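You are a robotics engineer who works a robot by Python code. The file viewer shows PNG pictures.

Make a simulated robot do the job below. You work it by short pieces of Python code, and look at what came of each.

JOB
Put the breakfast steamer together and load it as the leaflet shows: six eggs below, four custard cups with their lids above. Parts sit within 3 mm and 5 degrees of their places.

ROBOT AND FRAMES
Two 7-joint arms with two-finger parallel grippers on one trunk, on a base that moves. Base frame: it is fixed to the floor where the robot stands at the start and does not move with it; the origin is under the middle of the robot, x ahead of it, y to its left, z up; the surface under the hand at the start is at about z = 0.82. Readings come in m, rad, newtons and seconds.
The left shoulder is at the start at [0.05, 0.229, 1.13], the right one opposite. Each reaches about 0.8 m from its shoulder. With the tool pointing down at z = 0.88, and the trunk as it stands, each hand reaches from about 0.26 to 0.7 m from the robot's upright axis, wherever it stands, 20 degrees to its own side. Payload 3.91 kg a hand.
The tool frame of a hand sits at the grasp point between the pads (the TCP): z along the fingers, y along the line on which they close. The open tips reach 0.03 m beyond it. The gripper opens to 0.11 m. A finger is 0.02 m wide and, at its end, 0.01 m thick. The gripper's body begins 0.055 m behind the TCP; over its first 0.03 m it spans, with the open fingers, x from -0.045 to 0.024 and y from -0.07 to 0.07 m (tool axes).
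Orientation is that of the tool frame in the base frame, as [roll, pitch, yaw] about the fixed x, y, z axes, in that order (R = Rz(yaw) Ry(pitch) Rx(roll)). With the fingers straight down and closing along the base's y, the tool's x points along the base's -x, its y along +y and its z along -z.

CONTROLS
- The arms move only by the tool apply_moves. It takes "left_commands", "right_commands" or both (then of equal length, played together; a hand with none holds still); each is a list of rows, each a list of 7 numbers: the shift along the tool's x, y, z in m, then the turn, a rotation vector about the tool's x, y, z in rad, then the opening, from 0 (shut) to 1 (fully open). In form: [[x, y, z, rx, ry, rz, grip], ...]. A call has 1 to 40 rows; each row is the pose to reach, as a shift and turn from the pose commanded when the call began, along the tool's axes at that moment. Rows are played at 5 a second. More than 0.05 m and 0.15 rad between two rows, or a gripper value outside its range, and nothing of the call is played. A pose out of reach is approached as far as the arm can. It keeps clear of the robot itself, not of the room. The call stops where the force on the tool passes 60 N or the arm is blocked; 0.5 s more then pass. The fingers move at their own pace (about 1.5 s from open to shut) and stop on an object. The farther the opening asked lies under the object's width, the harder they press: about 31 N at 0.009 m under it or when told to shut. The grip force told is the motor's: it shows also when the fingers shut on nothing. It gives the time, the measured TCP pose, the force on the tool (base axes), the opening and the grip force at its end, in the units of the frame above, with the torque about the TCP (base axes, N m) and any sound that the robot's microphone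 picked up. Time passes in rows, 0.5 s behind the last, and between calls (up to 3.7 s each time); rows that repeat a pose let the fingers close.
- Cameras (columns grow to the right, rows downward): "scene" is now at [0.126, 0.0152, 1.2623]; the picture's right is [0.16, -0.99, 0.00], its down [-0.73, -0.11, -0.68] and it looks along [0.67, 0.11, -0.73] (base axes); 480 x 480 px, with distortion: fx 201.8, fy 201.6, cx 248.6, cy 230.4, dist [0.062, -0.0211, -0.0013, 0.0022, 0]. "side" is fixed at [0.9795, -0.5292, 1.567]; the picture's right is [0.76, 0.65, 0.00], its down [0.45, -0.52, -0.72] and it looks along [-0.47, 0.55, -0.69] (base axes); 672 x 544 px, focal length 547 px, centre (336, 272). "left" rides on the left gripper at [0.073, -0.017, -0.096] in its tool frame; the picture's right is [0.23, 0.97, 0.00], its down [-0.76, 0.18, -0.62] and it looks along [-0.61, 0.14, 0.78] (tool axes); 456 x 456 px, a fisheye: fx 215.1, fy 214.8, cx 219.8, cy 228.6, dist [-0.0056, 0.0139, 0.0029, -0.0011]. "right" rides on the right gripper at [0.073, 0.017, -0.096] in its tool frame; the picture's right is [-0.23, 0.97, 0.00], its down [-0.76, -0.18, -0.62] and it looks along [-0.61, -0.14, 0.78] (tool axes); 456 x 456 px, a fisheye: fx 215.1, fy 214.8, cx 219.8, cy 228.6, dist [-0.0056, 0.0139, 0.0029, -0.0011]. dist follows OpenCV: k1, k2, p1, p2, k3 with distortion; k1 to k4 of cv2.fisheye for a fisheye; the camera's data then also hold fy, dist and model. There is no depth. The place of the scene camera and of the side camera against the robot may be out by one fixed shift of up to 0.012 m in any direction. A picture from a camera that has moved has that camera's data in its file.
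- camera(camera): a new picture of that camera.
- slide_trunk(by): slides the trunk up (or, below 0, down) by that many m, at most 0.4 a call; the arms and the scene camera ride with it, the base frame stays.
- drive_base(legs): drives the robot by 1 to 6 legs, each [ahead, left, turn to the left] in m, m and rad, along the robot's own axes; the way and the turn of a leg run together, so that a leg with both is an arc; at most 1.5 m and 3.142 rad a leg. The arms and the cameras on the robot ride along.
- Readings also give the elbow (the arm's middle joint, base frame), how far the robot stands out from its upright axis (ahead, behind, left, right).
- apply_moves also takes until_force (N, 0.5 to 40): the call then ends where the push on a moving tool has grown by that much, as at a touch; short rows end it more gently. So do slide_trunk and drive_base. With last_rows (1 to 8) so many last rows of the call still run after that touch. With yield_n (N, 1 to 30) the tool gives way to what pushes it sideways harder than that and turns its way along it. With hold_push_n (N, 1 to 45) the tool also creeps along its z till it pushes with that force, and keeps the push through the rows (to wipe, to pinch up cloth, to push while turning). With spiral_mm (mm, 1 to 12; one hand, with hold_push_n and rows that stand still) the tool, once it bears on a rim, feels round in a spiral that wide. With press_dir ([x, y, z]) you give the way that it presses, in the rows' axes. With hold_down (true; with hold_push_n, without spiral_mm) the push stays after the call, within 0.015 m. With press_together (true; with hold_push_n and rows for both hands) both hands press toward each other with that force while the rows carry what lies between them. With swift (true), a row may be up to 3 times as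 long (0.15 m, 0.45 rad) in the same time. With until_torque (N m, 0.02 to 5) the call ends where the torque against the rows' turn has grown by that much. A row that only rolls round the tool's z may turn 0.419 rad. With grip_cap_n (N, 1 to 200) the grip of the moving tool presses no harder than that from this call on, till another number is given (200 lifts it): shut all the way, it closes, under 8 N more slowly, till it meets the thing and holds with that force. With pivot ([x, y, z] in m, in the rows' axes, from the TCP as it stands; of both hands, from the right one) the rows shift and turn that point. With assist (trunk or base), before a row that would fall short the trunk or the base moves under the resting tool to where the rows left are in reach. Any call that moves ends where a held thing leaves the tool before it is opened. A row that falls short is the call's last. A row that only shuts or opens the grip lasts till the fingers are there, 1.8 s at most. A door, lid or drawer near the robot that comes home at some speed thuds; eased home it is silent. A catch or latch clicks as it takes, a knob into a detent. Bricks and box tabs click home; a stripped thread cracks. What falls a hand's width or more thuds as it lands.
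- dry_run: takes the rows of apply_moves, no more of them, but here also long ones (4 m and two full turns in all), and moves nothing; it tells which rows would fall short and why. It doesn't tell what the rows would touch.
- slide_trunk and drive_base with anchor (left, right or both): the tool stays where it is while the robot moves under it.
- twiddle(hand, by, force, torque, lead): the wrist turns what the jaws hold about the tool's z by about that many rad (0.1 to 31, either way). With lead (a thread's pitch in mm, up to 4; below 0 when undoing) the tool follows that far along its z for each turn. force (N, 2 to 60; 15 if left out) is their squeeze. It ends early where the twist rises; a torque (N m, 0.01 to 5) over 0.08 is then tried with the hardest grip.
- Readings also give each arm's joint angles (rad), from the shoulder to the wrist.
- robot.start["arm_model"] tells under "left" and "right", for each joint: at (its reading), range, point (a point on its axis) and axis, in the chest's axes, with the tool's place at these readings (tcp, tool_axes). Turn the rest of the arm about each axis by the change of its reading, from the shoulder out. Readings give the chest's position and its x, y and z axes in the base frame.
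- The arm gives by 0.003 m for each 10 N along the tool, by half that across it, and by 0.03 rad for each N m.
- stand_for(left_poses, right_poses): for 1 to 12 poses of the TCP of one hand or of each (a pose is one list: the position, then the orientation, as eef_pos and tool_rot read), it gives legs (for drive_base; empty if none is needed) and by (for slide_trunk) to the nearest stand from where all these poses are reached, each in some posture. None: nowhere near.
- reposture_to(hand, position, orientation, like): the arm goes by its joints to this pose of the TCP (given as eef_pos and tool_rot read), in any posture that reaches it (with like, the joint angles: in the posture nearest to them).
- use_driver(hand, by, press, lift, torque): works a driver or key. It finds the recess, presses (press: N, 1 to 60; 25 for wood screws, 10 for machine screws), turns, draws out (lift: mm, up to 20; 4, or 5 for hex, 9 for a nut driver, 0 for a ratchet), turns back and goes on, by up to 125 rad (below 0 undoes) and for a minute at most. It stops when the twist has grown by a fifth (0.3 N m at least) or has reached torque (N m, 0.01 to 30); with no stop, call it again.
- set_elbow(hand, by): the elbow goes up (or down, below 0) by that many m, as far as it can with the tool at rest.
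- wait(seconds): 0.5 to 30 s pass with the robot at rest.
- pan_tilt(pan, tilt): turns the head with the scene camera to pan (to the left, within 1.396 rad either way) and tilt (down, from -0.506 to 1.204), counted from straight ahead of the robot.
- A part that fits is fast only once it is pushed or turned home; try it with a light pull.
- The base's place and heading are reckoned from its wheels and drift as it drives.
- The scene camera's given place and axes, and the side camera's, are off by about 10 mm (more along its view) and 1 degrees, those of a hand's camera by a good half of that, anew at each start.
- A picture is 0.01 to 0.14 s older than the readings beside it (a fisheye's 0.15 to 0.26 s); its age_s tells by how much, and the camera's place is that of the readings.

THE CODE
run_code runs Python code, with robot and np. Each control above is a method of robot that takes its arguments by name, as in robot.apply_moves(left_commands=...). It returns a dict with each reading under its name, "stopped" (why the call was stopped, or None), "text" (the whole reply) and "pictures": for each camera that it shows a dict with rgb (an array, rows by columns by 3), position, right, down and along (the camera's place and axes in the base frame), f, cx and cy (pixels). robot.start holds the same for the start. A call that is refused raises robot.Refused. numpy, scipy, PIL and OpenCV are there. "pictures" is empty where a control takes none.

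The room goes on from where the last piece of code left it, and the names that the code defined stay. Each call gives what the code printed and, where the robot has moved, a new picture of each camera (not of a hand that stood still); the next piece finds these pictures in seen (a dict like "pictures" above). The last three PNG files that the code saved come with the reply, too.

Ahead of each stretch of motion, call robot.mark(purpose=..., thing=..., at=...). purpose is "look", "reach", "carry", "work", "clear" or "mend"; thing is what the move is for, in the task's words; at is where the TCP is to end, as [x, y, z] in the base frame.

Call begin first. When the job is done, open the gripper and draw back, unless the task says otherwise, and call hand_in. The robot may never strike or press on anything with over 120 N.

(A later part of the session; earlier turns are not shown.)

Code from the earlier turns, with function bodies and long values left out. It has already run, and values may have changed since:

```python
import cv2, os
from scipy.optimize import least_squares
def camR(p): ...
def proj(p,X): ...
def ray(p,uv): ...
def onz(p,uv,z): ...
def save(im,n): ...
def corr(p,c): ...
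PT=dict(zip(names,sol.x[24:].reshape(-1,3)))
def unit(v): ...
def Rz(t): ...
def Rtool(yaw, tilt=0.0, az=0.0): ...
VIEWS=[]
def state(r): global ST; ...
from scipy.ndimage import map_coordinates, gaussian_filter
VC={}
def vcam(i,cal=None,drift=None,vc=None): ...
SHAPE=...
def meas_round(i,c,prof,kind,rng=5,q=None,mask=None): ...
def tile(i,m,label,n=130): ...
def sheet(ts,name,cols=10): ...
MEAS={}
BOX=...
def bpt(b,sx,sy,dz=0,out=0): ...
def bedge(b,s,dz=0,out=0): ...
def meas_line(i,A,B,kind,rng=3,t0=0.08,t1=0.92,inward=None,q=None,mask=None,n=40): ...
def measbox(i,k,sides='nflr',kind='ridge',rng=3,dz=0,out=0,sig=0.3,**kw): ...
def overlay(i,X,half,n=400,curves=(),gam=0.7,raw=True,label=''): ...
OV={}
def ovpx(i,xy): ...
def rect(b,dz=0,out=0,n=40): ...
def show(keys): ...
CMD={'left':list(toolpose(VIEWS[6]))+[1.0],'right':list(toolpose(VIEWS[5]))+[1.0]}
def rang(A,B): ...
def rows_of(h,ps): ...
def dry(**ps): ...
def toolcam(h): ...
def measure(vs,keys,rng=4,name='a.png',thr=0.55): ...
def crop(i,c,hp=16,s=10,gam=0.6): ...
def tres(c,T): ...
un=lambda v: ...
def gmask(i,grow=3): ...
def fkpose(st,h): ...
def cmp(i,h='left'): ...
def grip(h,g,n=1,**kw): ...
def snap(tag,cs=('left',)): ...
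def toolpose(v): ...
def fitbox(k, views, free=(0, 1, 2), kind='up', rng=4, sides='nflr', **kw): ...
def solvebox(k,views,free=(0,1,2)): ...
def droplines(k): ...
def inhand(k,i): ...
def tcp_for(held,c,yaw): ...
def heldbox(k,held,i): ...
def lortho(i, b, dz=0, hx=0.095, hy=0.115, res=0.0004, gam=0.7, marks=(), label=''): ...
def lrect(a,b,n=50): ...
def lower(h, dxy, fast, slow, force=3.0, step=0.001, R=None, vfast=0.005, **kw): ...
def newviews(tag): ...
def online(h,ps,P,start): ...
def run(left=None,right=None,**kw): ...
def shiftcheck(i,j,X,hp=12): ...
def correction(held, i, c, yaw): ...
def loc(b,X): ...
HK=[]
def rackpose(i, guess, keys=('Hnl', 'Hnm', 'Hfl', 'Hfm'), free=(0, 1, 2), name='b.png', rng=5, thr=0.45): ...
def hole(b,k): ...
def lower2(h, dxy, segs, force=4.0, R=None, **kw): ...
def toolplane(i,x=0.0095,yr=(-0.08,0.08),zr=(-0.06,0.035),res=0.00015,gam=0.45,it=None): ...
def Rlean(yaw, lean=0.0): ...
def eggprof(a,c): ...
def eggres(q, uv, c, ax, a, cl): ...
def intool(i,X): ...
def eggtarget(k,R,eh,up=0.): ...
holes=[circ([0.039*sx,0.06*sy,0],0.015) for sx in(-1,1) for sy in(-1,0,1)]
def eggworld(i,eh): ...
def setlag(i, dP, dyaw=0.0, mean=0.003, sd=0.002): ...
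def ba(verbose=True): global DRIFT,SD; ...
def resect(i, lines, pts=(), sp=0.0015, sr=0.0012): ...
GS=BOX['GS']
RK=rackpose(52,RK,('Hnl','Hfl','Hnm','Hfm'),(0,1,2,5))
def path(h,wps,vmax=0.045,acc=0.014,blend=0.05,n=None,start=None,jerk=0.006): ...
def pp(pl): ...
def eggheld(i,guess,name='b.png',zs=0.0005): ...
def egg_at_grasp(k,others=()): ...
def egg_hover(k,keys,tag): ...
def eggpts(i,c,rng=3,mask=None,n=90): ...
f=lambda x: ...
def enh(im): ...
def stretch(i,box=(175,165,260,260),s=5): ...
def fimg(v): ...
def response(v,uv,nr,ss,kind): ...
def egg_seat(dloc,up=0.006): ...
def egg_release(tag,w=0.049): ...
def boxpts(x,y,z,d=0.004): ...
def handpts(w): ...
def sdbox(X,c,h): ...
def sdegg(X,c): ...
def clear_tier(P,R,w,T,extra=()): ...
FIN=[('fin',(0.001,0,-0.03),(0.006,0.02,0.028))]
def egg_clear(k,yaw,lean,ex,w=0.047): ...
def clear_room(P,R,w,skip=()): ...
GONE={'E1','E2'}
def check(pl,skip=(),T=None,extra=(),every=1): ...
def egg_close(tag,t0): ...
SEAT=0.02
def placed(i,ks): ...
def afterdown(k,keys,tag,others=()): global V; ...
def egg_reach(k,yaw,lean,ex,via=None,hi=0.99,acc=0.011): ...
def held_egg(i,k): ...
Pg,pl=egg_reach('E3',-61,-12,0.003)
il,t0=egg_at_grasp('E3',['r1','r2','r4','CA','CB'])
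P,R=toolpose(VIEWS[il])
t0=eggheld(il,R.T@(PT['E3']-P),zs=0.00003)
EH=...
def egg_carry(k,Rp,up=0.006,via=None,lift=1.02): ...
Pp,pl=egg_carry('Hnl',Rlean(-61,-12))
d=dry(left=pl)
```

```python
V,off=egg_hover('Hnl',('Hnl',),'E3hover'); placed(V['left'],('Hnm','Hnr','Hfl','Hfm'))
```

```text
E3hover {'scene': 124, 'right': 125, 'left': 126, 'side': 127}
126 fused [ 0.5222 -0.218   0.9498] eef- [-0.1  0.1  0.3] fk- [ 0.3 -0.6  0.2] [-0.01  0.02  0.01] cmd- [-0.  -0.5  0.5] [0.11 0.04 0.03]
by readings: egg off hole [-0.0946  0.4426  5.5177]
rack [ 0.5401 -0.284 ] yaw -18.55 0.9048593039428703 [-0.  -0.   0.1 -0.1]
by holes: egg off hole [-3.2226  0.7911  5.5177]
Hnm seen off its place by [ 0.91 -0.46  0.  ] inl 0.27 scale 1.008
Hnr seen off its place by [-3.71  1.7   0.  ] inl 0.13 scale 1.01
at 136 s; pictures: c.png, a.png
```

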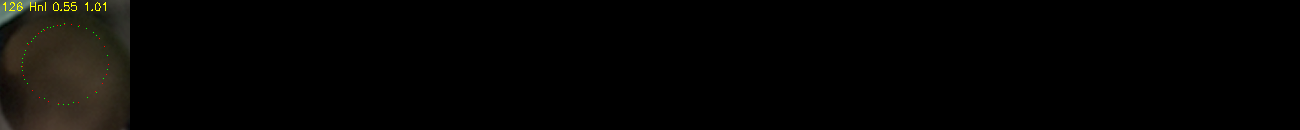

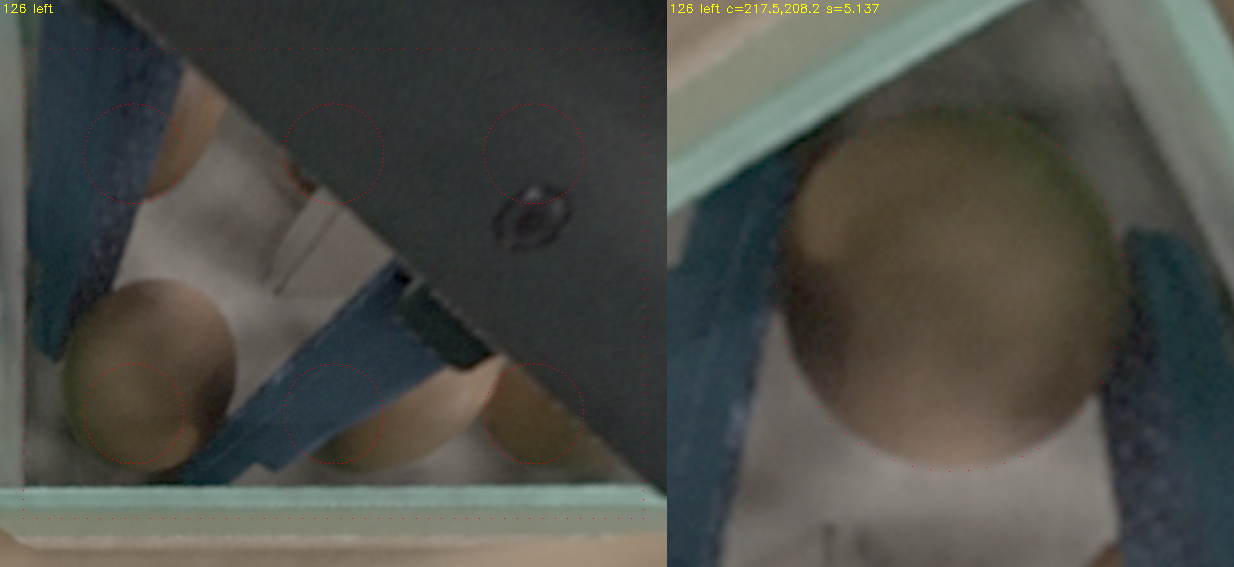

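```python
print('rack shift in side view',[shiftcheck(111,j,bpt(RK,0,0,0.05),10) for j in (122,127)])
r=egg_seat((0.0,-0.0003))
ids=snap('E3down'); il=ids[0]; VC[il]=np.zeros(6); V={'left':il}; cmp(il)
off=loc(RK,eggworld(il,EH))-loc(RK,hole(RK,'Hnl'))-[0,0,SEAT]; print(off*1e3)
if r['stopped'] and np.abs(off[:2]).max()<0.001 and off[2]<0.0013: egg_release('E3rel',0.047)
```

```text
rack shift in side view [(array([-0.01, -0.03], dtype=float32), 1.0), (array([-1.78,  0.88], dtype=float32), 0.99)]
t 137.4 left 11 rows at [ 0.5225 -0.2176  0.9459] err mm [0.4 1.2 0. ] deg [-0.14 -0.04  0.01] F [-1.1, -1.0, 0.4] T [-0.01, 0.01, -0.04] w 0.0423 6.3 q [1.723, 0.229, -1.744, 1.609, 1.855, -1.583, 0.728] elb [0.5922, 0.04, 1.1698] chest 1.1284
STOPPED stopped in row 6 (left hand): the force on the tool changed by as much as was asked; the commanded pose now lies on the row's line, as far along as the tool got
egg now [-38.9281  60.913   21.345 ]
view 128 left E3down
128 fused [ 0.5223 -0.2185  0.9461] eef- [ 0.2  0.9 -0.2] fk- [ 0.5 -0.3 -0.3] [0.01 0.   0.02] cmd- [-0.3 -0.3 -0.2] [ 0.09  0.   -0.03]
[0.1601 0.0426 1.7468]
at 137 s; pictures: scene, left, side
```

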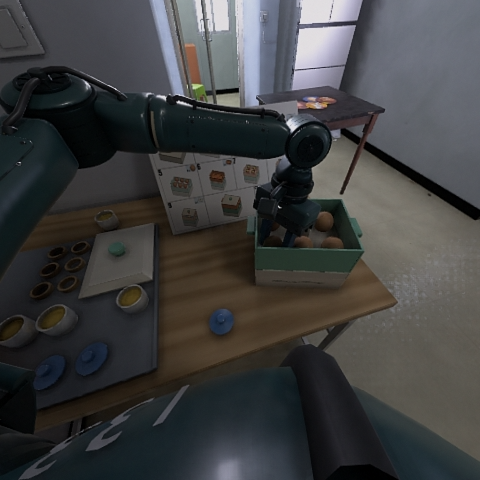

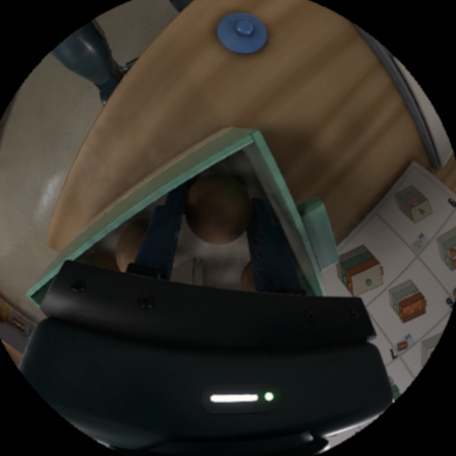

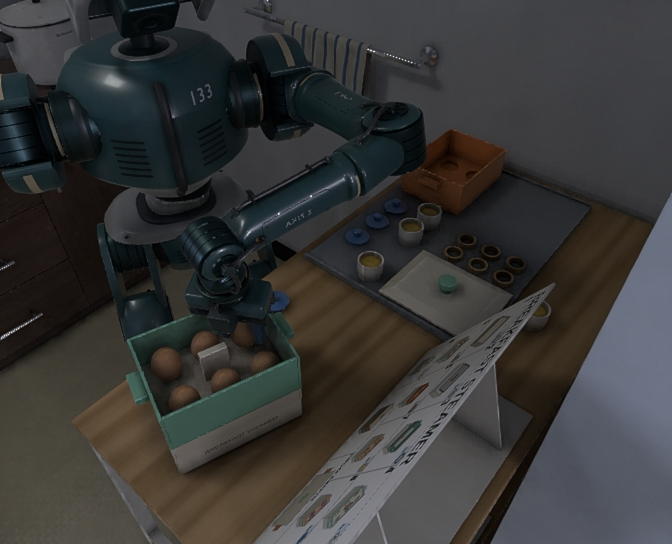

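```python
V2=newviews('E3down2')
B=BOX['B']
for j in (111,116,122,127,V2['side']):
    print(j,[(None if s is None else (s[0].round(1).tolist(),s[1])) for s in [shiftcheck(100,j,X,8) for X in (bpt(B,1,-1,-0.06),bpt(B,1,1,-0.06),bpt(GS,1,-1),bpt(GS,1,1),bpt(GS,-1,-1),bpt(GS,0,-1,-0.02,0.015),bpt(RK,0,0,0.05))]])
sheet([overlay(j,bpt(GS,0,0,-0.04),0.15,650,[rect(GS,n=25),rect(B,n=25,out=0.002)],raw=False) for j in (122,V2['side'],120,V2['right'])],'a.png',2)
```

```text
E3down2 {'scene': 129, 'right': 130, 'left': 131, 'side': 132}
111 [([-0.10000000149011612, -0.0], 1.0), ([0.10000000149011612, -0.20000000298023224], 1.0), ([0.20000000298023224, 0.4000000059604645], 0.98), ([0.10000000149011612, -0.0], 1.0), ([-0.10000000149011612, 0.4000000059604645], 0.99), ([-0.0, 0.0], 0.99), ([1.399999976158142, -0.20000000298023224], 0.99)]
116 [([-0.10000000149011612, -0.0], 1.0), ([-0.0, -0.20000000298023224], 1.0), ([0.20000000298023224, 0.5], 0.97), ([0.800000011920929, 0.8999999761581421], 0.92), ([-0.4000000059604645, 0.30000001192092896], 0.9), ([-0.10000000149011612, 0.0], 0.98), ([-4.800000190734863, 3.200000047683716], 0.68)]
122 [([0.10000000149011612, 0.10000000149011612], 1.0), ([0.0, -0.0], 1.0), ([0.20000000298023224, 0.30000001192092896], 0.98), ([0.0, -0.10000000149011612], 1.0), ([-0.10000000149011612, 0.4000000059604645], 0.98), ([-0.10000000149011612, 0.0], 0.98), ([1.2000000476837158, -0.20000000298023224], 0.99)]
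127 [([0.10000000149011612, 0.10000000149011612], 1.0), ([0.0, 0.0], 1.0), ([0.10000000149011612, 0.4000000059604645], 0.98), ([0.30000001192092896, 0.20000000298023224], 0.98), ([-0.20000000298023224, 0.4000000059604645], 0.98), ([-0.10000000149011612, 0.0], 0.99), ([-1.7000000476837158, 1.2000000476837158], 0.99)]
132 [([0.0, -0.10000000149011612], 1.0), ([0.0, -0.20000000298023224], 1.0), ([0.10000000149011612, 0.4000000059604645], 0.98), ([0.4000000059604645, 0.30000001192092896], 0.98), ([-0.20000000298023224, 0.4000000059604645], 0.98), ([-0.10000000149011612, -0.10000000149011612], 0.98), ([-2.5, 1.600000023841858], 0.99)]
at 137 s; pictures: a.png
```

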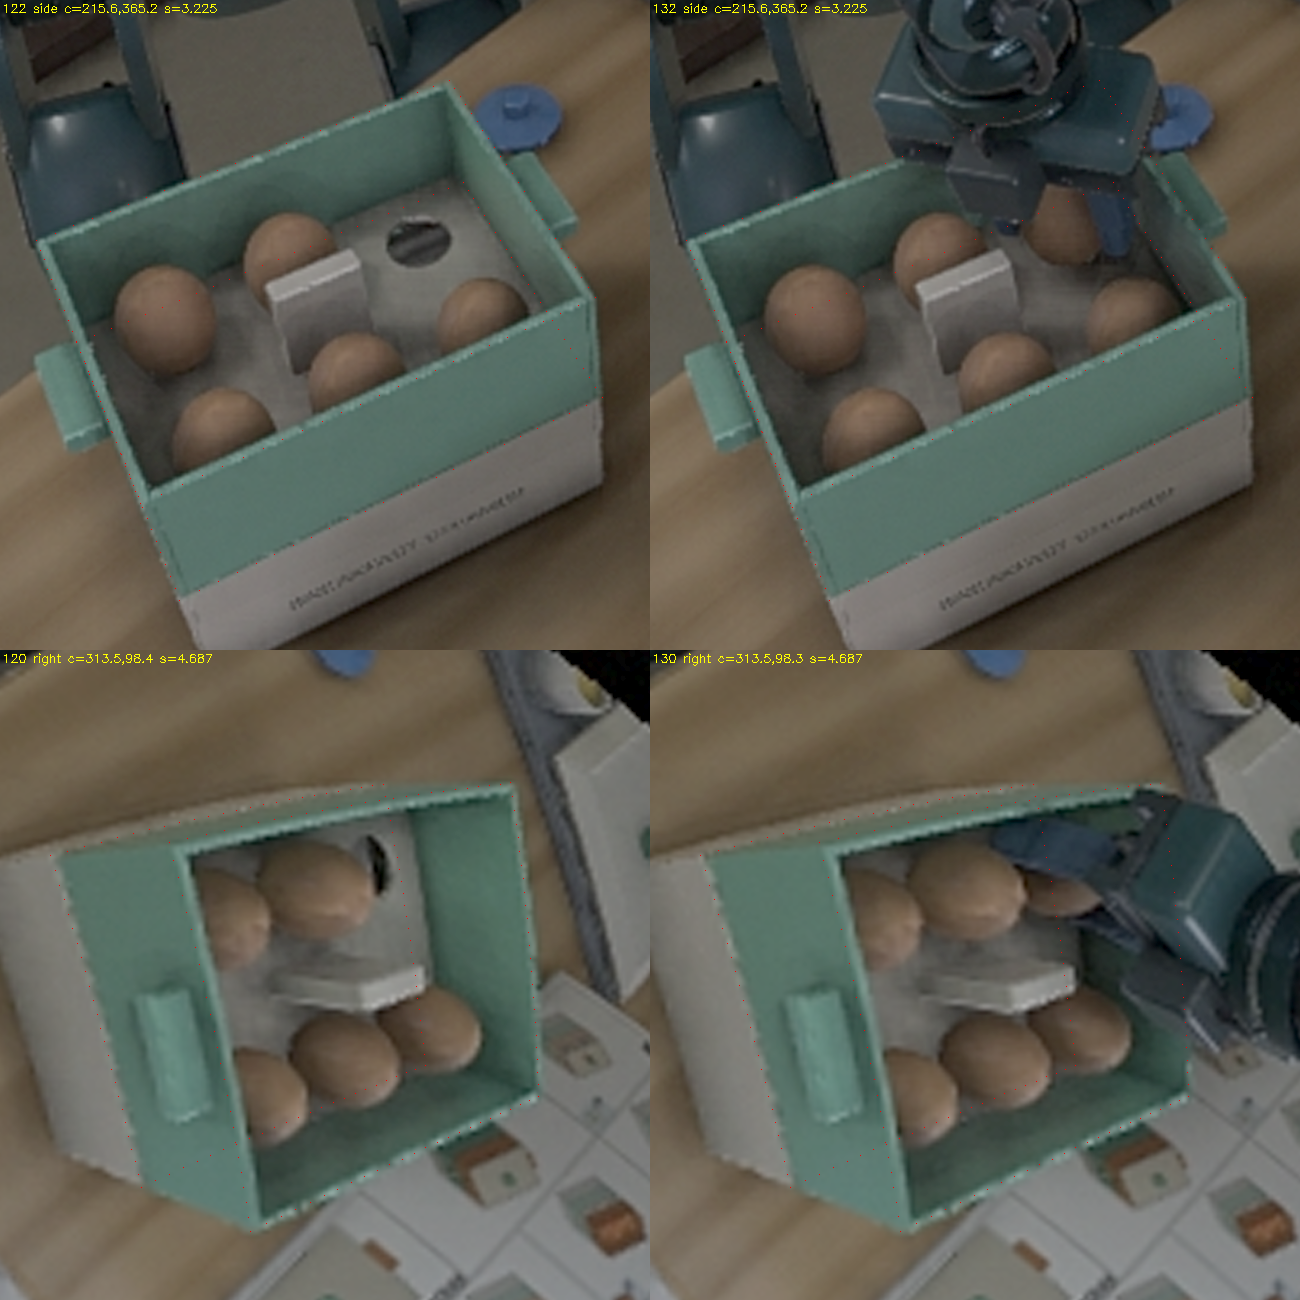

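```python
isd=V2['side']
m=meas_round(122,hole(RK,'Hnl'),*SHAPE['H'],rng=2); print('hole',m['shift'],m['inl'],(loc(RK,onz(vcam(122),m['uv'],RK[5]))-loc(RK,hole(RK,'Hnl')))*1e3)
ts=[tile(122,m,'hole',300)]
for k in HK:
    c=hole(RK,k)+[0,0,SEAT]; m=meas_round(isd,c,*SHAPE['E'],rng=2); ts.append(tile(isd,m,k,300)); print(k,m['shift'].round(2),round(m['inl'],2),round(m['scale'],3))
sheet(ts,'a.png',4)
r=robot.wait(seconds=0.6); state(r); print([l for l in r['text'].split('\n') if 'left' in l and ('force' in l or 'torque' in l or 'eef' in l)])
save(np.hstack([lortho(128,RK,0,0.085,0.1,0.0003,0.5,marks=holes+[lrect(0.0705,0.093)]),lortho(128,GS,0,0.085,0.1,0.0003,0.5,marks=[lrect(0.075,0.098),lrect(0.0712,0.0942)])]),'b.png')
```

```text
hole [-0.143  -0.1923] 0.8166666666666667 [-0.2775 -0.0916  0.2265]
Hnl [-0.17  0.19] 0.52 0.994
Hnm [-0.31  0.23] 0.7 0.975
Hnr [0.32 0.7 ] 0.68 0.986
Hfl [0.39 0.38] 0.43 1.006
Hfm [0.4  0.09] 0.55 0.993
Hfr [ 1.32 -0.9 ] 0.5 0.988
['left_eef_pos: [0.5225, -0.2176, 0.9459]', 'left_force: [-0.6, 0.2, 0.2]', 'left_mean force: [-0.22, -0.37, -0.1]', 'left_torque: [0.0, 0.04, 0.02]', 'left_finger_force: 6.2']
at 138 s; pictures: scene, side, a.png, b.png
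```

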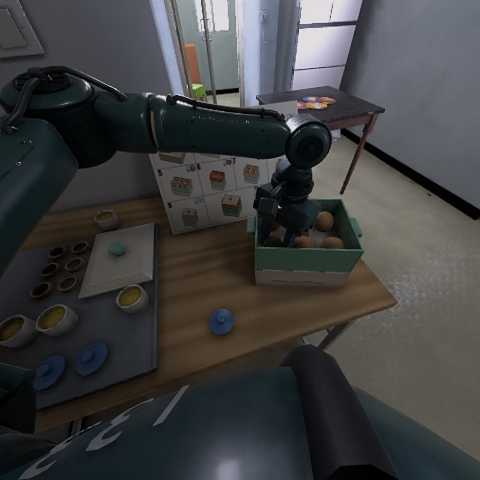

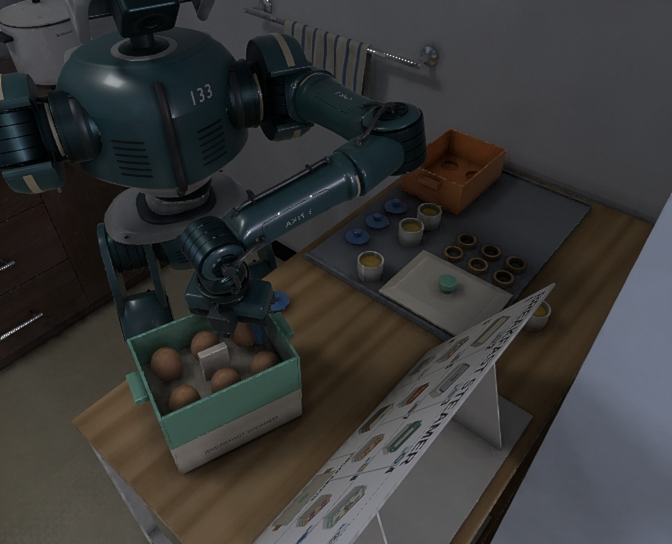

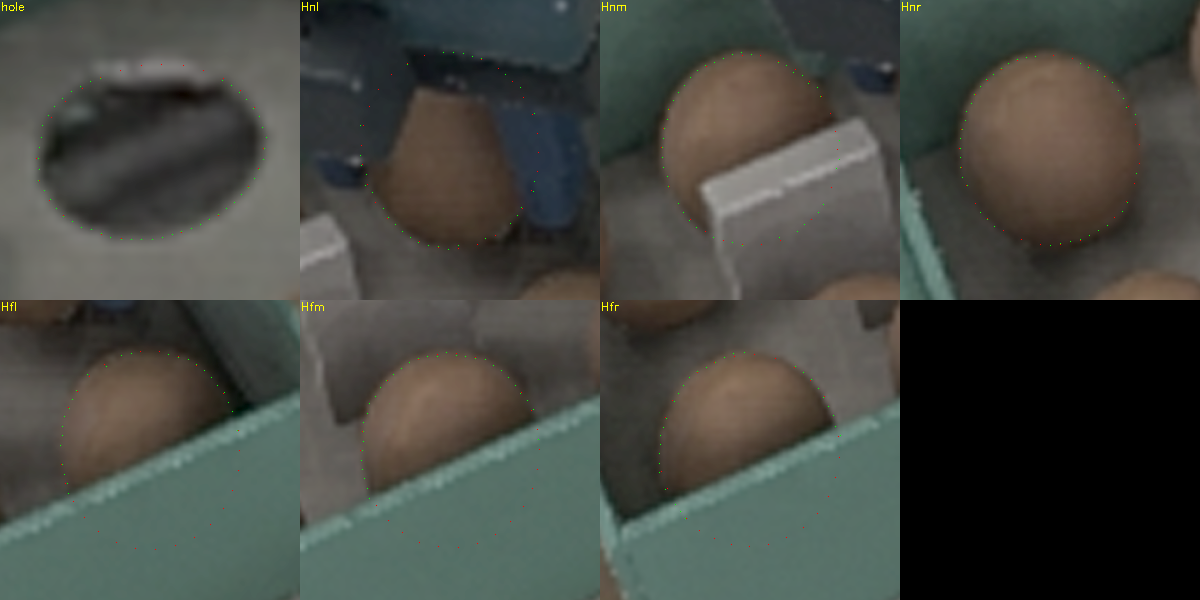

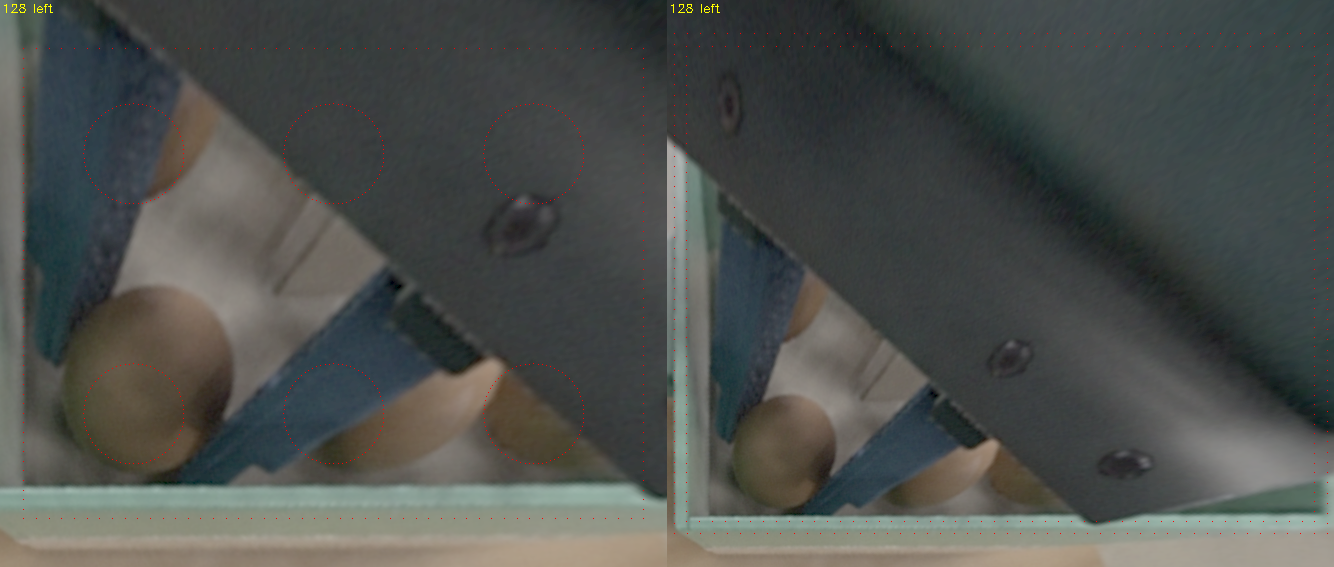

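```python
egg_release('E3rel',0.047)
P=CMD['left'][0]
pl=path('left',[((P[0],P[1],1.05),),((0.555,-0.165,1.075),Rtool(-80),0.36)],blend=[0.04],acc=0.011,jerk=0.004)
check(pl,(),GS,FIN); d=dry(left=pl); pp(pl)
if 'every row' in d['text']:
    robot.mark(purpose='clear',thing='egg',at=pl[-1][0].tolist())
    r=run(left=pl)
```

```text
t 138.6 left 1 rows at [ 0.5226 -0.2175  0.9459] err mm [0.5 1.3 0. ] deg [-0.14 -0.04  0.01] F [0.0, 0.0, 0.0] T [0.01, 0.03, 0.03] w 0.0472 0.0 q [1.723, 0.229, -1.744, 1.609, 1.855, -1.583, 0.728] elb [0.5922, 0.04, 1.1698] chest 1.1284
['left_mean force: [-0.32, -0.15, 0.01]']
view 133 left E3rel
egg moved px [-0.61 -0.11]
clear mm {'tier_n': (4, 0), 'tier_l': (4, 0), 'tier_fin': (36, 0), 'tier_f': (55, 0), 'tier_r': (92, 0), 'table': (99, 0), 'L4': (126, 0)}
dry {'left': 11} every row is in reach
[[  0.522  -0.219   0.951 -61.      0.427]
 [  0.522  -0.219   0.965 -61.      0.427]
 [  0.522  -0.219   0.988 -61.      0.427]
 [  0.522  -0.218   1.021 -61.      0.427]
 [  0.528  -0.209   1.049 -64.314   0.416]
 [  0.538  -0.193   1.062 -70.042   0.395]
 [  0.546  -0.18    1.068 -74.535   0.379]
 [  0.551  -0.172   1.072 -77.58    0.369]
 [  0.554  -0.167   1.074 -79.213   0.363]
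 [  0.555  -0.165   1.075 -79.872   0.36 ]
 [  0.555  -0.165   1.075 -80.      0.36 ]]
t 141.3 left 11 rows at [ 0.555  -0.1645  1.0742] err mm [ 0.   0.5 -0.8] deg [ 0.21 -0.17  0.32] F [0.5, 0.4, -0.2] T [-0.03, 0.02, -0.01] w 0.042 0.0 q [1.895, 0.503, -1.524, 1.787, 1.892, -1.707, 0.365] elb [0.5922, 0.1315, 1.2192] chest 1.1284
at 141 s; pictures: scene, left, side, b.png
```

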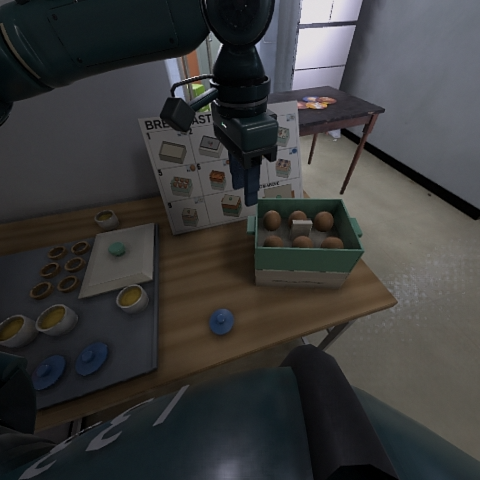

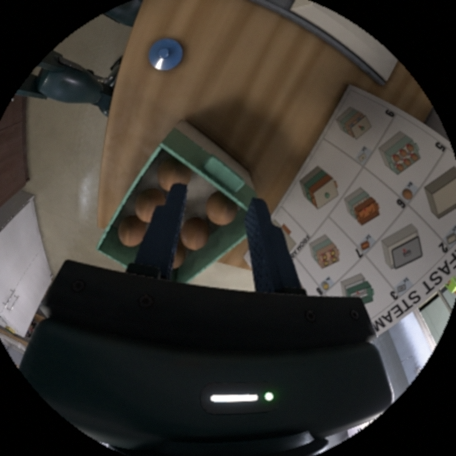

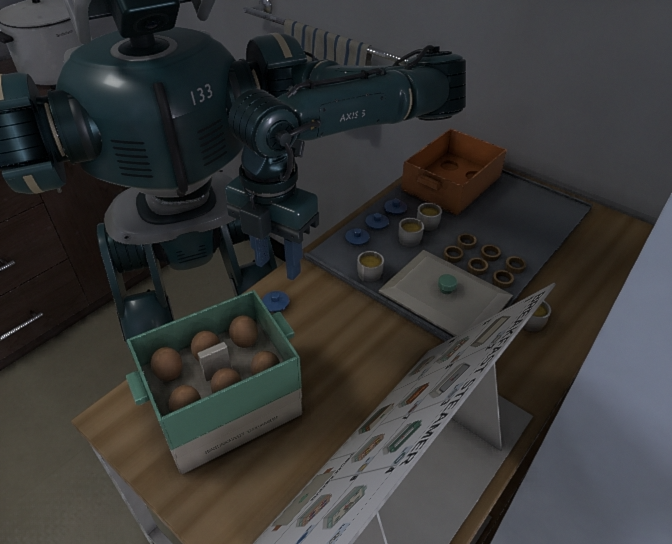

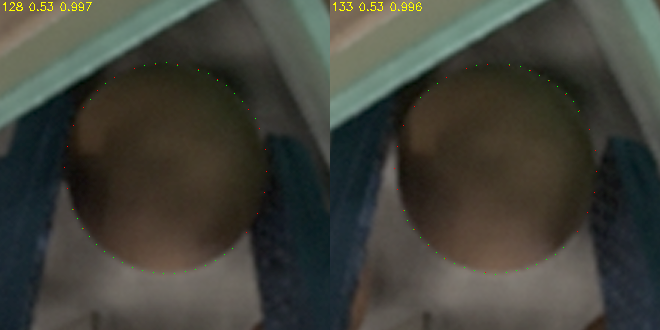

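```python
V=newviews('eggsdone'); setlag(V['left'],unit([0.033,0.054,0.025]),-2.0,0.0005,0.0007)
def occluded(i,uv,c,k,boxes,eggs):
    q=vcam(i); d=ray(q,uv); dist=np.linalg.norm(c-q['position']); t=np.linspace(0.02,dist-0.003,250); X=q['position']+d[:,None]*t[None,:,None]; occ=np.zeros(len(uv),bool)
    Xf=X.reshape(-1,3); mg=np.repeat((t/q['f']*1.5)[None],len(uv),0).ravel()
    for T,cc,hh in boxes: occ|=(sdbox((Xf-bpt(T,0,0))@Rz(T[2]),np.array(cc),np.array(hh))<mg).reshape(len(uv),-1).any(1)
    for e in eggs: occ|=(sdegg(Xf,e)<mg).reshape(len(uv),-1).any(1)
    return occ
WALLS=lambda T:[(T,(-0.0731,0,-0.04),(0.0019,0.098,0.04)),(T,(0.0731,0,-0.04),(0.0019,0.098,0.04)),(T,(0,0.0961,-0.04),(0.075,0.0019,0.04)),(T,(0,-0.0961,-0.04),(0.075,0.0019,0.04))]
OCC=WALLS(GS)+[(RK,(0,0,0.028),(0.006,0.02,0.028))]
close={'Hnm':[83,95,106,117],'Hfm':[95,106,117],'Hfl':[96,106],'Hfr':[107,117],'Hnr':[118],'Hnl':[133]}
ts=[]
for k in HK:
    c=hole(RK,k)+[0,0,SEAT]; obs=[]
    for i in list(V.values())+close[k]:
        gm=gmask(i,2); others=[hole(RK,j)+[0,0,SEAT] for j in HK if j!=k]
        mk=lambda uv:(~occluded(i,uv,c,k,OCC,others))&(gm(uv) if gm else True)
        m=meas_round(i,c,*SHAPE['E'],rng=3 if i in close[k] else 1.5,mask=mk)
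        if m and len(m['raw'])>14: obs.append((i,vcam(i),m)); ts.append(tile(i,m,'%s %d %.2f'%(k,i,m['inl']),160))
    def f(x):
        ax=Rz(RK[2])@unit([x[3],x[4],1]); r=[]
        for n,(i,q,m) in enumerate(obs):
            r.append(eggres(q,m['raw']-x[5+2*n:7+2*n],x[:3],ax,0.0214,0.0271)/0.3/np.sqrt(2)); r.append(x[5+2*n:7+2*n]/(1.0 if i in close[k] else 0.4))
        return np.concatenate(r)
    s=least_squares(f,np.r_[c,0,0,np.zeros(2*len(obs))],x_scale=[1e-3]*3+[.05]*2+[1]*(2*len(obs)),loss='soft_l1'); sd=np.sqrt(np.diag(np.linalg.inv(s.jac.T@s.jac)))
    print(k,'off mm',((loc(RK,s.x[:3])-loc(RK,c))*1e3).round(1),'tilt deg',np.degrees(s.x[3:5]).round(1),'sd',np.degrees(sd[3:5]).round(1),[o[0] for o in obs])
sheet(ts,'a.png',8)
```

```text
eggsdone {'scene': 134, 'right': 135, 'left': 136, 'side': 137}
Hnl off mm [0.1 0.3 0.5] tilt deg [-0.3 -2.8] sd [1.4 1.3] [134, 135, 136, 137, 133]
Hnm off mm [0.4 0.3 0. ] tilt deg [-1.7  1.7] sd [1.1 0.8] [134, 135, 136, 137, 83, 95, 106, 117]
Hnr off mm [ 0.6  0.4 -0.3] tilt deg [ 2.3 -0.2] sd [1.3 1.4] [134, 135, 136, 137, 118]
Hfl off mm [-0.8  0.8  0.4] tilt deg [2.4 1.4] sd [1.  1.3] [134, 135, 136, 137, 96, 106]
Hfm off mm [0.1 0.6 0.2] tilt deg [-0.1 -0.1] sd [1.  0.7] [134, 135, 136, 137, 95, 106, 117]
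Hfr off mm [ 0.2  1.7 -0. ] tilt deg [-4.8  3.2] sd [0.9 0.9] [134, 135, 136, 137, 107, 117]
at 141 s; pictures: a.png
```

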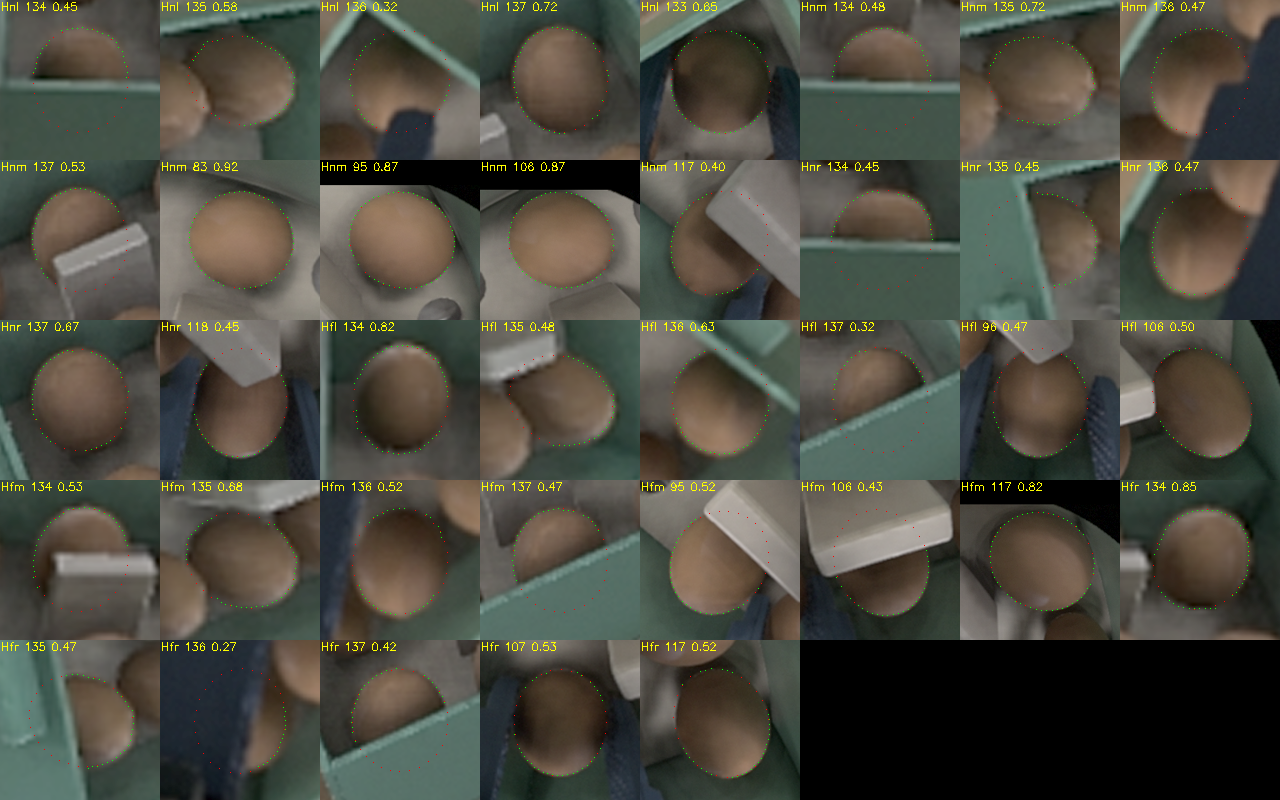

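```python
def eggoutline(q,c,ax,n=160,a=0.0214,cl=0.0271):
    M=(np.eye(3)-np.outer(ax,ax))*a+np.outer(ax,ax)*cl; o=np.linalg.solve(M,q['position']-c); D=np.linalg.norm(o); u=o/D
    e1=unit(np.cross(u,[0.3,0.5,0.1])); e2=np.cross(u,e1); th=np.linspace(0,2*np.pi,n,endpoint=False)
    return proj(q,c+(u/D+np.sqrt(1-1/D**2)*(np.cos(th)[:,None]*e1+np.sin(th)[:,None]*e2))@M)
def eggedges(i,c,ax,sh,mk,win=1.5,n=160):
    q=vcam(i); uv=eggoutline(q,c,ax,n)+sh; t=np.roll(uv,-1,0)-np.roll(uv,1,0); nr=unit(np.c_[t[:,1],-t[:,0]]); ss=np.arange(-win,win+.01,0.05)
    Rp=response(VIEWS[i],uv,nr,ss,'edge'); Rp=gaussian_filter(Rp,(1.0,0),mode='wrap'); j=Rp.argmax(1); w=Rp.max(1); ok=(j>1)&(j<len(ss)-2)&(w>0.018)&mk(uv)
    return (uv+nr*ss[j][:,None])[ok],np.minimum(w[ok]/0.05,1)
def eggtilt(c,views,mks,free_view=1.0,show_=None):
    x=np.r_[c,0,0,np.zeros(2*len(views))]
    for it,win in enumerate((3.5,2.0,1.2,1.0)):
        ax=Rz(RK[2])@unit([x[3],x[4],1]); E=[eggedges(i,x[:3],ax,x[5+2*n:7+2*n],mks[i],win if VIEWS[i]['cam']=='left' else min(win,1.2),160 if VIEWS[i]['cam']=='left' else 60) for n,i in enumerate(views)]; qs=[vcam(i) for i in views]
        def f(x):
            ax=Rz(RK[2])@unit([x[3],x[4],1]); r=[(x[:3]-c)/[0.005,0.005,0.001]]
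            for n,(q,(uv,w)) in enumerate(zip(qs,E)):
                r.append(w*eggres(q,uv-x[5+2*n:7+2*n],x[:3],ax,0.0214,0.0271)/0.4); r.append(x[5+2*n:7+2*n]/(free_view if VIEWS[views[n]]['cam']=='left' else 0.4))
            return np.concatenate(r)
        s=least_squares(f,x,x_scale=[1e-3]*3+[.05]*2+[1]*(2*len(views)),loss='cauchy'); x=s.x
    sd=np.sqrt(np.diag(np.linalg.inv(s.jac.T@s.jac)))
    print(views,'off mm',(Rz(-RK[2])@(x[:3]-c)*1e3).round(1),'tilt deg',np.degrees(x[3:5]).round(1),'sd',np.degrees(sd[3:5]).round(1),[len(e[0]) for e in E])
    if show_ is not None:
        ax=Rz(RK[2])@unit([x[3],x[4],1])
        for n,i in enumerate(views):
            im=overlay(i,c,0.034,430,[eggoutline(vcam(i),x[:3],ax,80)+x[5+2*n:7+2*n]],gam=0.6,raw=False); cc,sc,nn=OV[i]
            for p in E[n][0]: cv2.circle(im,tuple(np.round((p-cc)*sc+nn/2).astype(int).tolist()),0,(0,255,0),-1)
            show_.append(im)
    return x
def mks_for(k,views):
    c=hole(RK,k)+[0,0,SEAT]; others=[hole(RK,j)+[0,0,SEAT] for j in HK if j!=k]
    return {i:(lambda uv,i=i,gm=gmask(i,2):(~occluded(i,uv,c,k,OCC,others))&(gm(uv) if gm else True)) for i in views}
k='Hfr'; c=hole(RK,k)+[0,0,SEAT]; mks=mks_for(k,[107,115,117,118,134,135,137]); ts=[]
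for vs in ([107],[115],[117],[118],[134,135,137]): eggtilt(c,vs,mks)
eggtilt(c,[107,117,118,134,135,137],mks,show_=ts); sheet(ts,'a.png',3)
print('on the table before the grasp (axes of the rack):')
for i,kk in ((88,'E5'),(90,'E5'),(99,'E5'),(101,'E5'),(88,'E4'),(110,'E6'),(112,'E6'),(56,'E1'),(74,'E1'),(56,'E2'),(121,'E3')):
    print(kk,end=' '); eggtilt(PT[kk],[i],{i:gmask(i,2)})
```

```text
[107] off mm [ 0.7  1.2 -0.5] tilt deg [-2.9  4. ] sd [1.3 1. ] [115]
[115] off mm [-1.2  1.  -0.5] tilt deg [-5.7  2.1] sd [0.7 0.9] [145]
[117] off mm [-0.8  0.9  0. ] tilt deg [-5.8  0.1] sd [0.6 0.8] [144]
[118] off mm [-0.9  0.9  0.1] tilt deg [-6.   0.8] sd [0.6 0.8] [150]
[134, 135, 137] off mm [-0.1  2.  -0.4] tilt deg [-5.9  5.2] sd [2.4 2.8] [50, 31, 27]
[107, 117, 118, 134, 135, 137] off mm [1.3 0.7 0.6] tilt deg [-6.3  2.8] sd [0.4 0.6] [117, 145, 151, 50, 30, 26]
on the table before the grasp (axes of the rack):
E5 [88] off mm [1.1 0.  0.5] tilt deg [-18.9   0.4] sd [1.5 1.5] [122]
E5 [90] off mm [ 1.1  0.9 -0.2] tilt deg [-10.3  -5.1] sd [1.3 1.2] [124]
E5 [99] off mm [ 1.6  0.6 -0.2] tilt deg [-14.3  -2.7] sd [1.3 1.5] [133]
E5 [101] off mm [ 1.8  1.6 -0.6] tilt deg [-8.1 -7.3] sd [1.7 1.2] [101]
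E4 [88] off mm [-0.1  0.   0.1] tilt deg [-2.6  1.6] sd [1.6 1.9] [100]
E6 [110] off mm [ 0.9 -1.  -0.6] tilt deg [ 2.1 -2.5] sd [1.1 1.2] [144]
E6 [112] off mm [ 2.  -1.6 -0.7] tilt deg [-3.6 -5.7] sd [1.6 1.9] [96]
E1 [56] off mm [ 0.1 -0.1 -0.1] tilt deg [-3.   1.4] sd [2.9 1.9] [118]
E1 [74] off mm [ 0.3 -0.2 -0.3] tilt deg [-0.  -0.2] sd [1.9 1. ] [92]
E2 [56] off mm [ 0.1 -0.2  0.2] tilt deg [3.  0.7] sd [1.2 0.7] [135]
E3 [121] off mm [ 0.2 -0.1 -0.8] tilt deg [ 0.5 -0.7] sd [1.3 1.4] [137]
at 141 s; pictures: a.png
```

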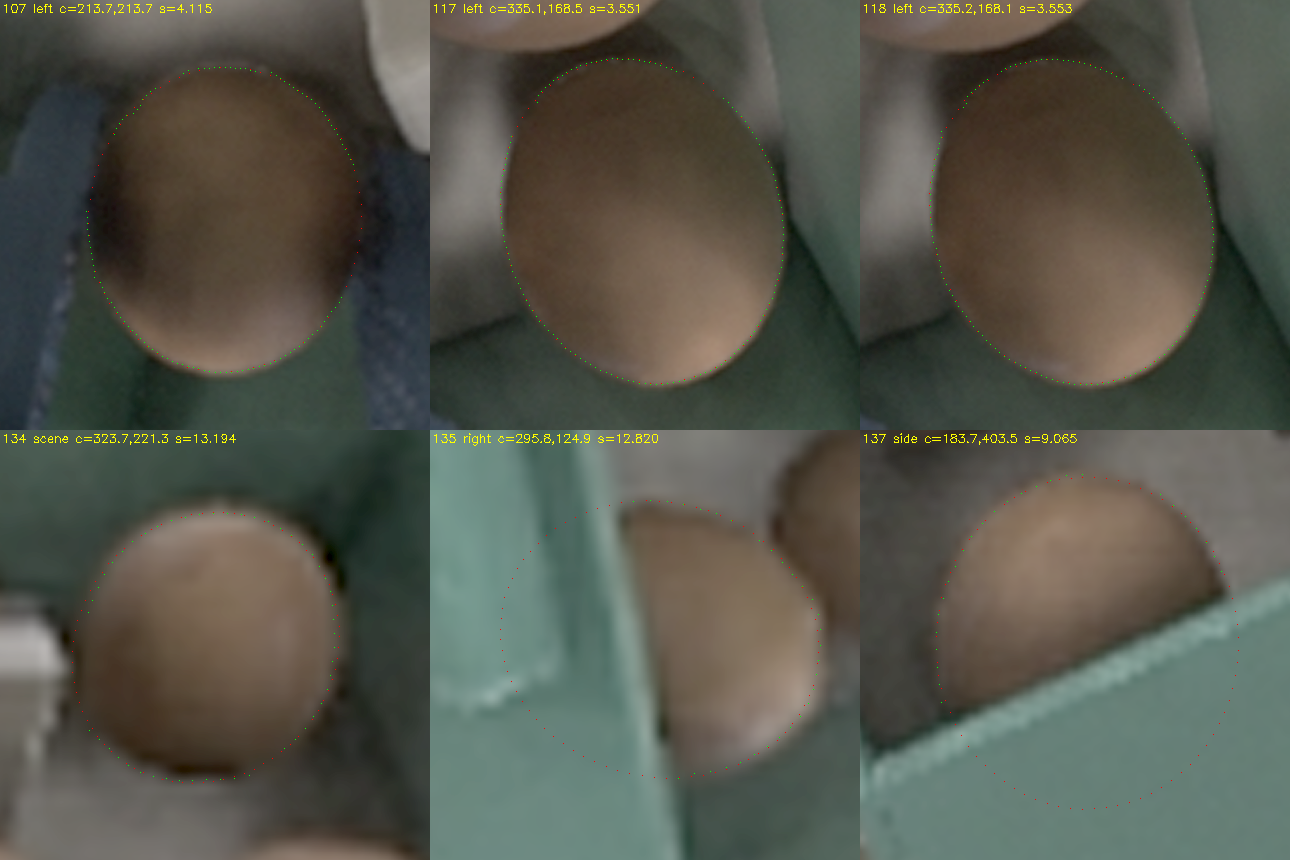

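```python
close={'Hnm':[70,83,85,95,96,106,107,117,118],'Hfm':[85,95,96,106,107,117,118],'Hfl':[96,106,107],'Hnr':[117,118],'Hnl':[128,133]}
ts=[]
for k,vs in close.items():
    print(k); c=hole(RK,k)+[0,0,SEAT]; far=[134,135,136,137]; mks=mks_for(k,vs+far)
    for i in vs[::2] if len(vs)>3 else vs: eggtilt(c,[i],mks)
    eggtilt(c,far,mks); eggtilt(c,vs+far,mks)
```

```text
Hnm
[70] off mm [-0.1 -0.9  0.9] tilt deg [-1.1 -1.4] sd [3.2 2.1] [78]
[85] off mm [ 1.   0.9 -0.2] tilt deg [-3.5  4.6] sd [1.6 1.6] [152]
[96] off mm [ 0.4  0.8 -0. ] tilt deg [-1.1  3.3] sd [1.2 1.2] [160]
[107] off mm [ 0.8 -0.3 -0.1] tilt deg [-4.7  4. ] sd [2.1 2.2] [158]
[118] off mm [-0.5 -0.9 -0.3] tilt deg [-10.2  -1.6] sd [3.4 1.7] [83]
[134, 135, 136, 137] off mm [0.  0.2 0. ] tilt deg [ 5.4 -1.5] sd [2.4 1.4] [30, 37, 89, 35]
[70, 83, 85, 95, 96, 106, 107, 117, 118, 134, 135, 136, 137] off mm [ 0.   0.3 -0.2] tilt deg [-2.3  1.3] sd [0.6 0.5] [79, 154, 152, 158, 160, 159, 157, 86, 82, 30, 37, 91, 35]
Hfm
[85] off mm [1.3 1.1 0.1] tilt deg [-1.4 -0.6] sd [2.4 1.3] [84]
[96] off mm [ 1.1  1.2 -0.5] tilt deg [2.9 2.8] sd [2.2 0.9] [90]
[107] off mm [-0.4  0.5  0.1] tilt deg [5.9 1. ] sd [6.4 1.6] [76]
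[118] off mm [-0.4 -0.3  0.8] tilt deg [-0.   0.9] sd [1.1 1.2] [140]
[134, 135, 136, 137] off mm [ 0.1  0.7 -0.4] tilt deg [ 1.1 -1.2] sd [1.4 1.3] [33, 42, 106, 30]
[85, 95, 96, 106, 107, 117, 118, 134, 135, 136, 137] off mm [0.9 1.  0.1] tilt deg [-0.7  0.4] sd [0.6 0.4] [83, 94, 91, 79, 78, 140, 142, 33, 41, 105, 30]
Hfl
[96] off mm [0.1 1.  0.2] tilt deg [3.5 4.9] sd [1.2 1.4] [114]
[106] off mm [ 1.5  1.7 -1.2] tilt deg [7.7 8.9] sd [1.1 1.2] [135]
[107] off mm [ 1.4  1.5 -1.1] tilt deg [7.8 8.3] sd [1.1 1.2] [126]
[134, 135, 136, 137] off mm [-0.3  0.7 -0.6] tilt deg [ 1.6 -0.6] sd [1.1 2. ] [59, 33, 106, 26]
[96, 106, 107, 134, 135, 136, 137] off mm [ 0.5  1.  -0.8] tilt deg [5.3 6.3] sd [0.6 0.6] [118, 129, 124, 60, 32, 106, 28]
Hnr
[117] off mm [0.  0.4 0.1] tilt deg [ -8.4 -20.4] sd [ 6.  11.2] [60]
[118] off mm [-0.5 -0.9  0.1] tilt deg [-3.2 -5.5] sd [1.7 2. ] [85]
[134, 135, 136, 137] off mm [ 0.6  0.2 -0.8] tilt deg [ 4.3 -0.4] sd [1.6 2. ] [29, 28, 82, 44]
[117, 118, 134, 135, 136, 137] off mm [ 0.4  0.2 -0.4] tilt deg [ 0.2 -2.3] sd [1.  1.1] [65, 83, 29, 26, 81, 42]
Hnl
[128] off mm [0.3 0.2 0.9] tilt deg [ 0.5 -1.1] sd [2.1 1.9] [94]
[133] off mm [0.1 0.  1. ] tilt deg [ 0.3 -0.8] sd [1.5 1.4] [110]
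[134, 135, 136, 137] off mm [ 0.6  0.1 -0.3] tilt deg [-4.1 -4.3] sd [2.  2.2] [30, 41, 54, 47]
[128, 133, 134, 135, 136, 137] off mm [0.1 0.1 0.9] tilt deg [ 0.2 -1. ] sd [1.  0.9] [93, 110, 30, 40, 55, 49]
at 141 s; pictures: none, as the robot has not moved
```

```python
KS=0.0075
def eggpose(k,t,b): 
    ax=Rz(b[2])@unit([t[0],t[1],1]); return hole(b,k)+[0,0,SEAT]+Rz(b[2])@[KS*t[0],KS*t[1],0],ax
def joint(vk,prior=None,verbose=True,draw=None,ver=lambda i,k:k):
    views=list(vk); names=sorted({ver(i,k) for i in views for k in vk[i]}); nE=len(names); nV=len(views)
    x=np.zeros(2*nE+2+7*nV); mk={(i,k):mks_for(k,[i])[i] for i in views for k in vk[i]}; q0={i:vcam(i) for i in views}
    tl=lambda x,i,k:x[2*names.index(ver(i,k)):][:2]
    cam=lambda x,n:corr(q0[views[n]],x[2*nE+2+7*n:][:6]); ac=lambda x:(0.0214+x[2*nE],0.0271+x[2*nE+1])
    for win in (3.0,1.6,1.1):
        E={}
        for n,i in enumerate(views):
            q=cam(x,n); hand=VIEWS[i]['cam']=='left'
            for k in vk[i]:
                c,ax=eggpose(k,tl(x,i,k),RK); uv=eggoutline(q,c,ax,120 if hand else 50,*ac(x)); t=np.roll(uv,-1,0)-np.roll(uv,1,0); nr=unit(np.c_[t[:,1],-t[:,0]]); w_=win if hand else min(win,1.3); ss=np.arange(-w_,w_+.01,0.05)
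                Rp=gaussian_filter(response(VIEWS[i],uv,nr,ss,'edge'),(0.8,0),mode='wrap'); j=Rp.argmax(1); w=Rp.max(1); ok=(j>1)&(j<len(ss)-2)&(w>0.02)&mk[(i,k)](uv)&(uv>3).all(1)
                if hand: ok&=np.hypot(*(uv-[219.8,228.6]).T)<232
                if ok.sum()>8: p=(uv+nr*ss[j][:,None])[ok]; E[(n,k)]=(p,ray(q,p)@camR(q),np.minimum(w[ok]/0.06,1))
        def f(x):
            r=[x[:2*nE]/0.2,x[2*nE:2*nE+2]/0.0005]; a,cl=ac(x); qs=[cam(x,n) for n in range(nV)]
            for n in range(nV): r.append(x[2*nE+2+7*n:][:7]/[0.0015,0.0015,0.0015,0.003,0.003,0.004,0.3])
            for (n,k),(p,dc,w) in E.items():
                q=qs[n]; c,ax=eggpose(k,tl(x,views[n],k),RK); M=(np.eye(3)-np.outer(ax,ax))/a+np.outer(ax,ax)/cl; d=unit(dc@camR(q).T@M); o=(q['position']-c)@M
                r.append(w*((np.linalg.norm(np.cross(d,o),axis=1)-1)*a/np.linalg.norm(q['position']-c)*q['f']-x[2*nE+2+7*n+6])/0.45)
            return np.concatenate(r)
        s=least_squares(f,x,x_scale=np.r_[[.05]*(2*nE),1e-3,1e-3,np.tile([1e-3]*3+[2e-3]*3+[.3],nV)],loss='soft_l1',max_nfev=12); x=s.x
    sd=np.sqrt(np.diag(np.linalg.inv(s.jac.T@s.jac)))
    print('views',views,'a,c',np.round(ac(x),4),'bias',x[2*nE+2+6::7].round(2))
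    for j,k in enumerate(names): t=np.degrees(x[2*j:2*j+2]); print('  ',k,t.round(1),'|%.1f|'%np.hypot(*t),'sd',np.degrees(sd[2*j:2*j+2]).round(1))
    return {k:x[2*j:2*j+2] for j,k in enumerate(names)}
vk={83:['Hnm'],96:['Hnm','Hfm','Hfl'],107:['Hnm','Hfm','Hfl','Hfr'],118:['Hnm','Hfm','Hfr','Hnr'],133:['Hnl','Hnm'],134:HK,135:HK,136:HK,137:HK}
T=joint(vk)
T=joint({i:HK for i in (134,135,136,137)})
```

```text
views [83, 96, 107, 118, 133, 134, 135, 136, 137] a,c [0.0215 0.0285] bias [-0.06 -0.28 -0.34 -0.09 -0.07 -0.12 -0.15 -0.2  -0.23]
   Hfl [-0.5  0.8] |0.9| sd [0.6 0.6]
   Hfm [-1.   0.2] |1.0| sd [0.4 0.3]
   Hfr [-5.8  6.9] |9.0| sd [0.4 0.5]
   Hnl [ 0.2 -1.6] |1.6| sd [0.8 0.7]
   Hnm [ 0.2 -0.8] |0.9| sd [0.5 0.4]
   Hnr [0.4 0.1] |0.4| sd [0.6 0.7]
views [134, 135, 136, 137] a,c [0.0211 0.0281] bias [-0.02 -0.03 -0.06 -0.02]
   Hfl [1.1 0.1] |1.2| sd [1.  1.1]
   Hfm [ 0.8 -0.2] |0.9| sd [1. 1.]
   Hfr [-4.5  7.8] |9.1| sd [1.2 1.3]
   Hnl [ 2.4 -2.8] |3.6| sd [1.2 1.1]
   Hnm [ 2.4 -1.7] |3.0| sd [1.1 1.1]
   Hnr [ 3.9 -0.7] |4.0| sd [1.1 1.2]
at 141 s; pictures: none, as the robot has not moved
```

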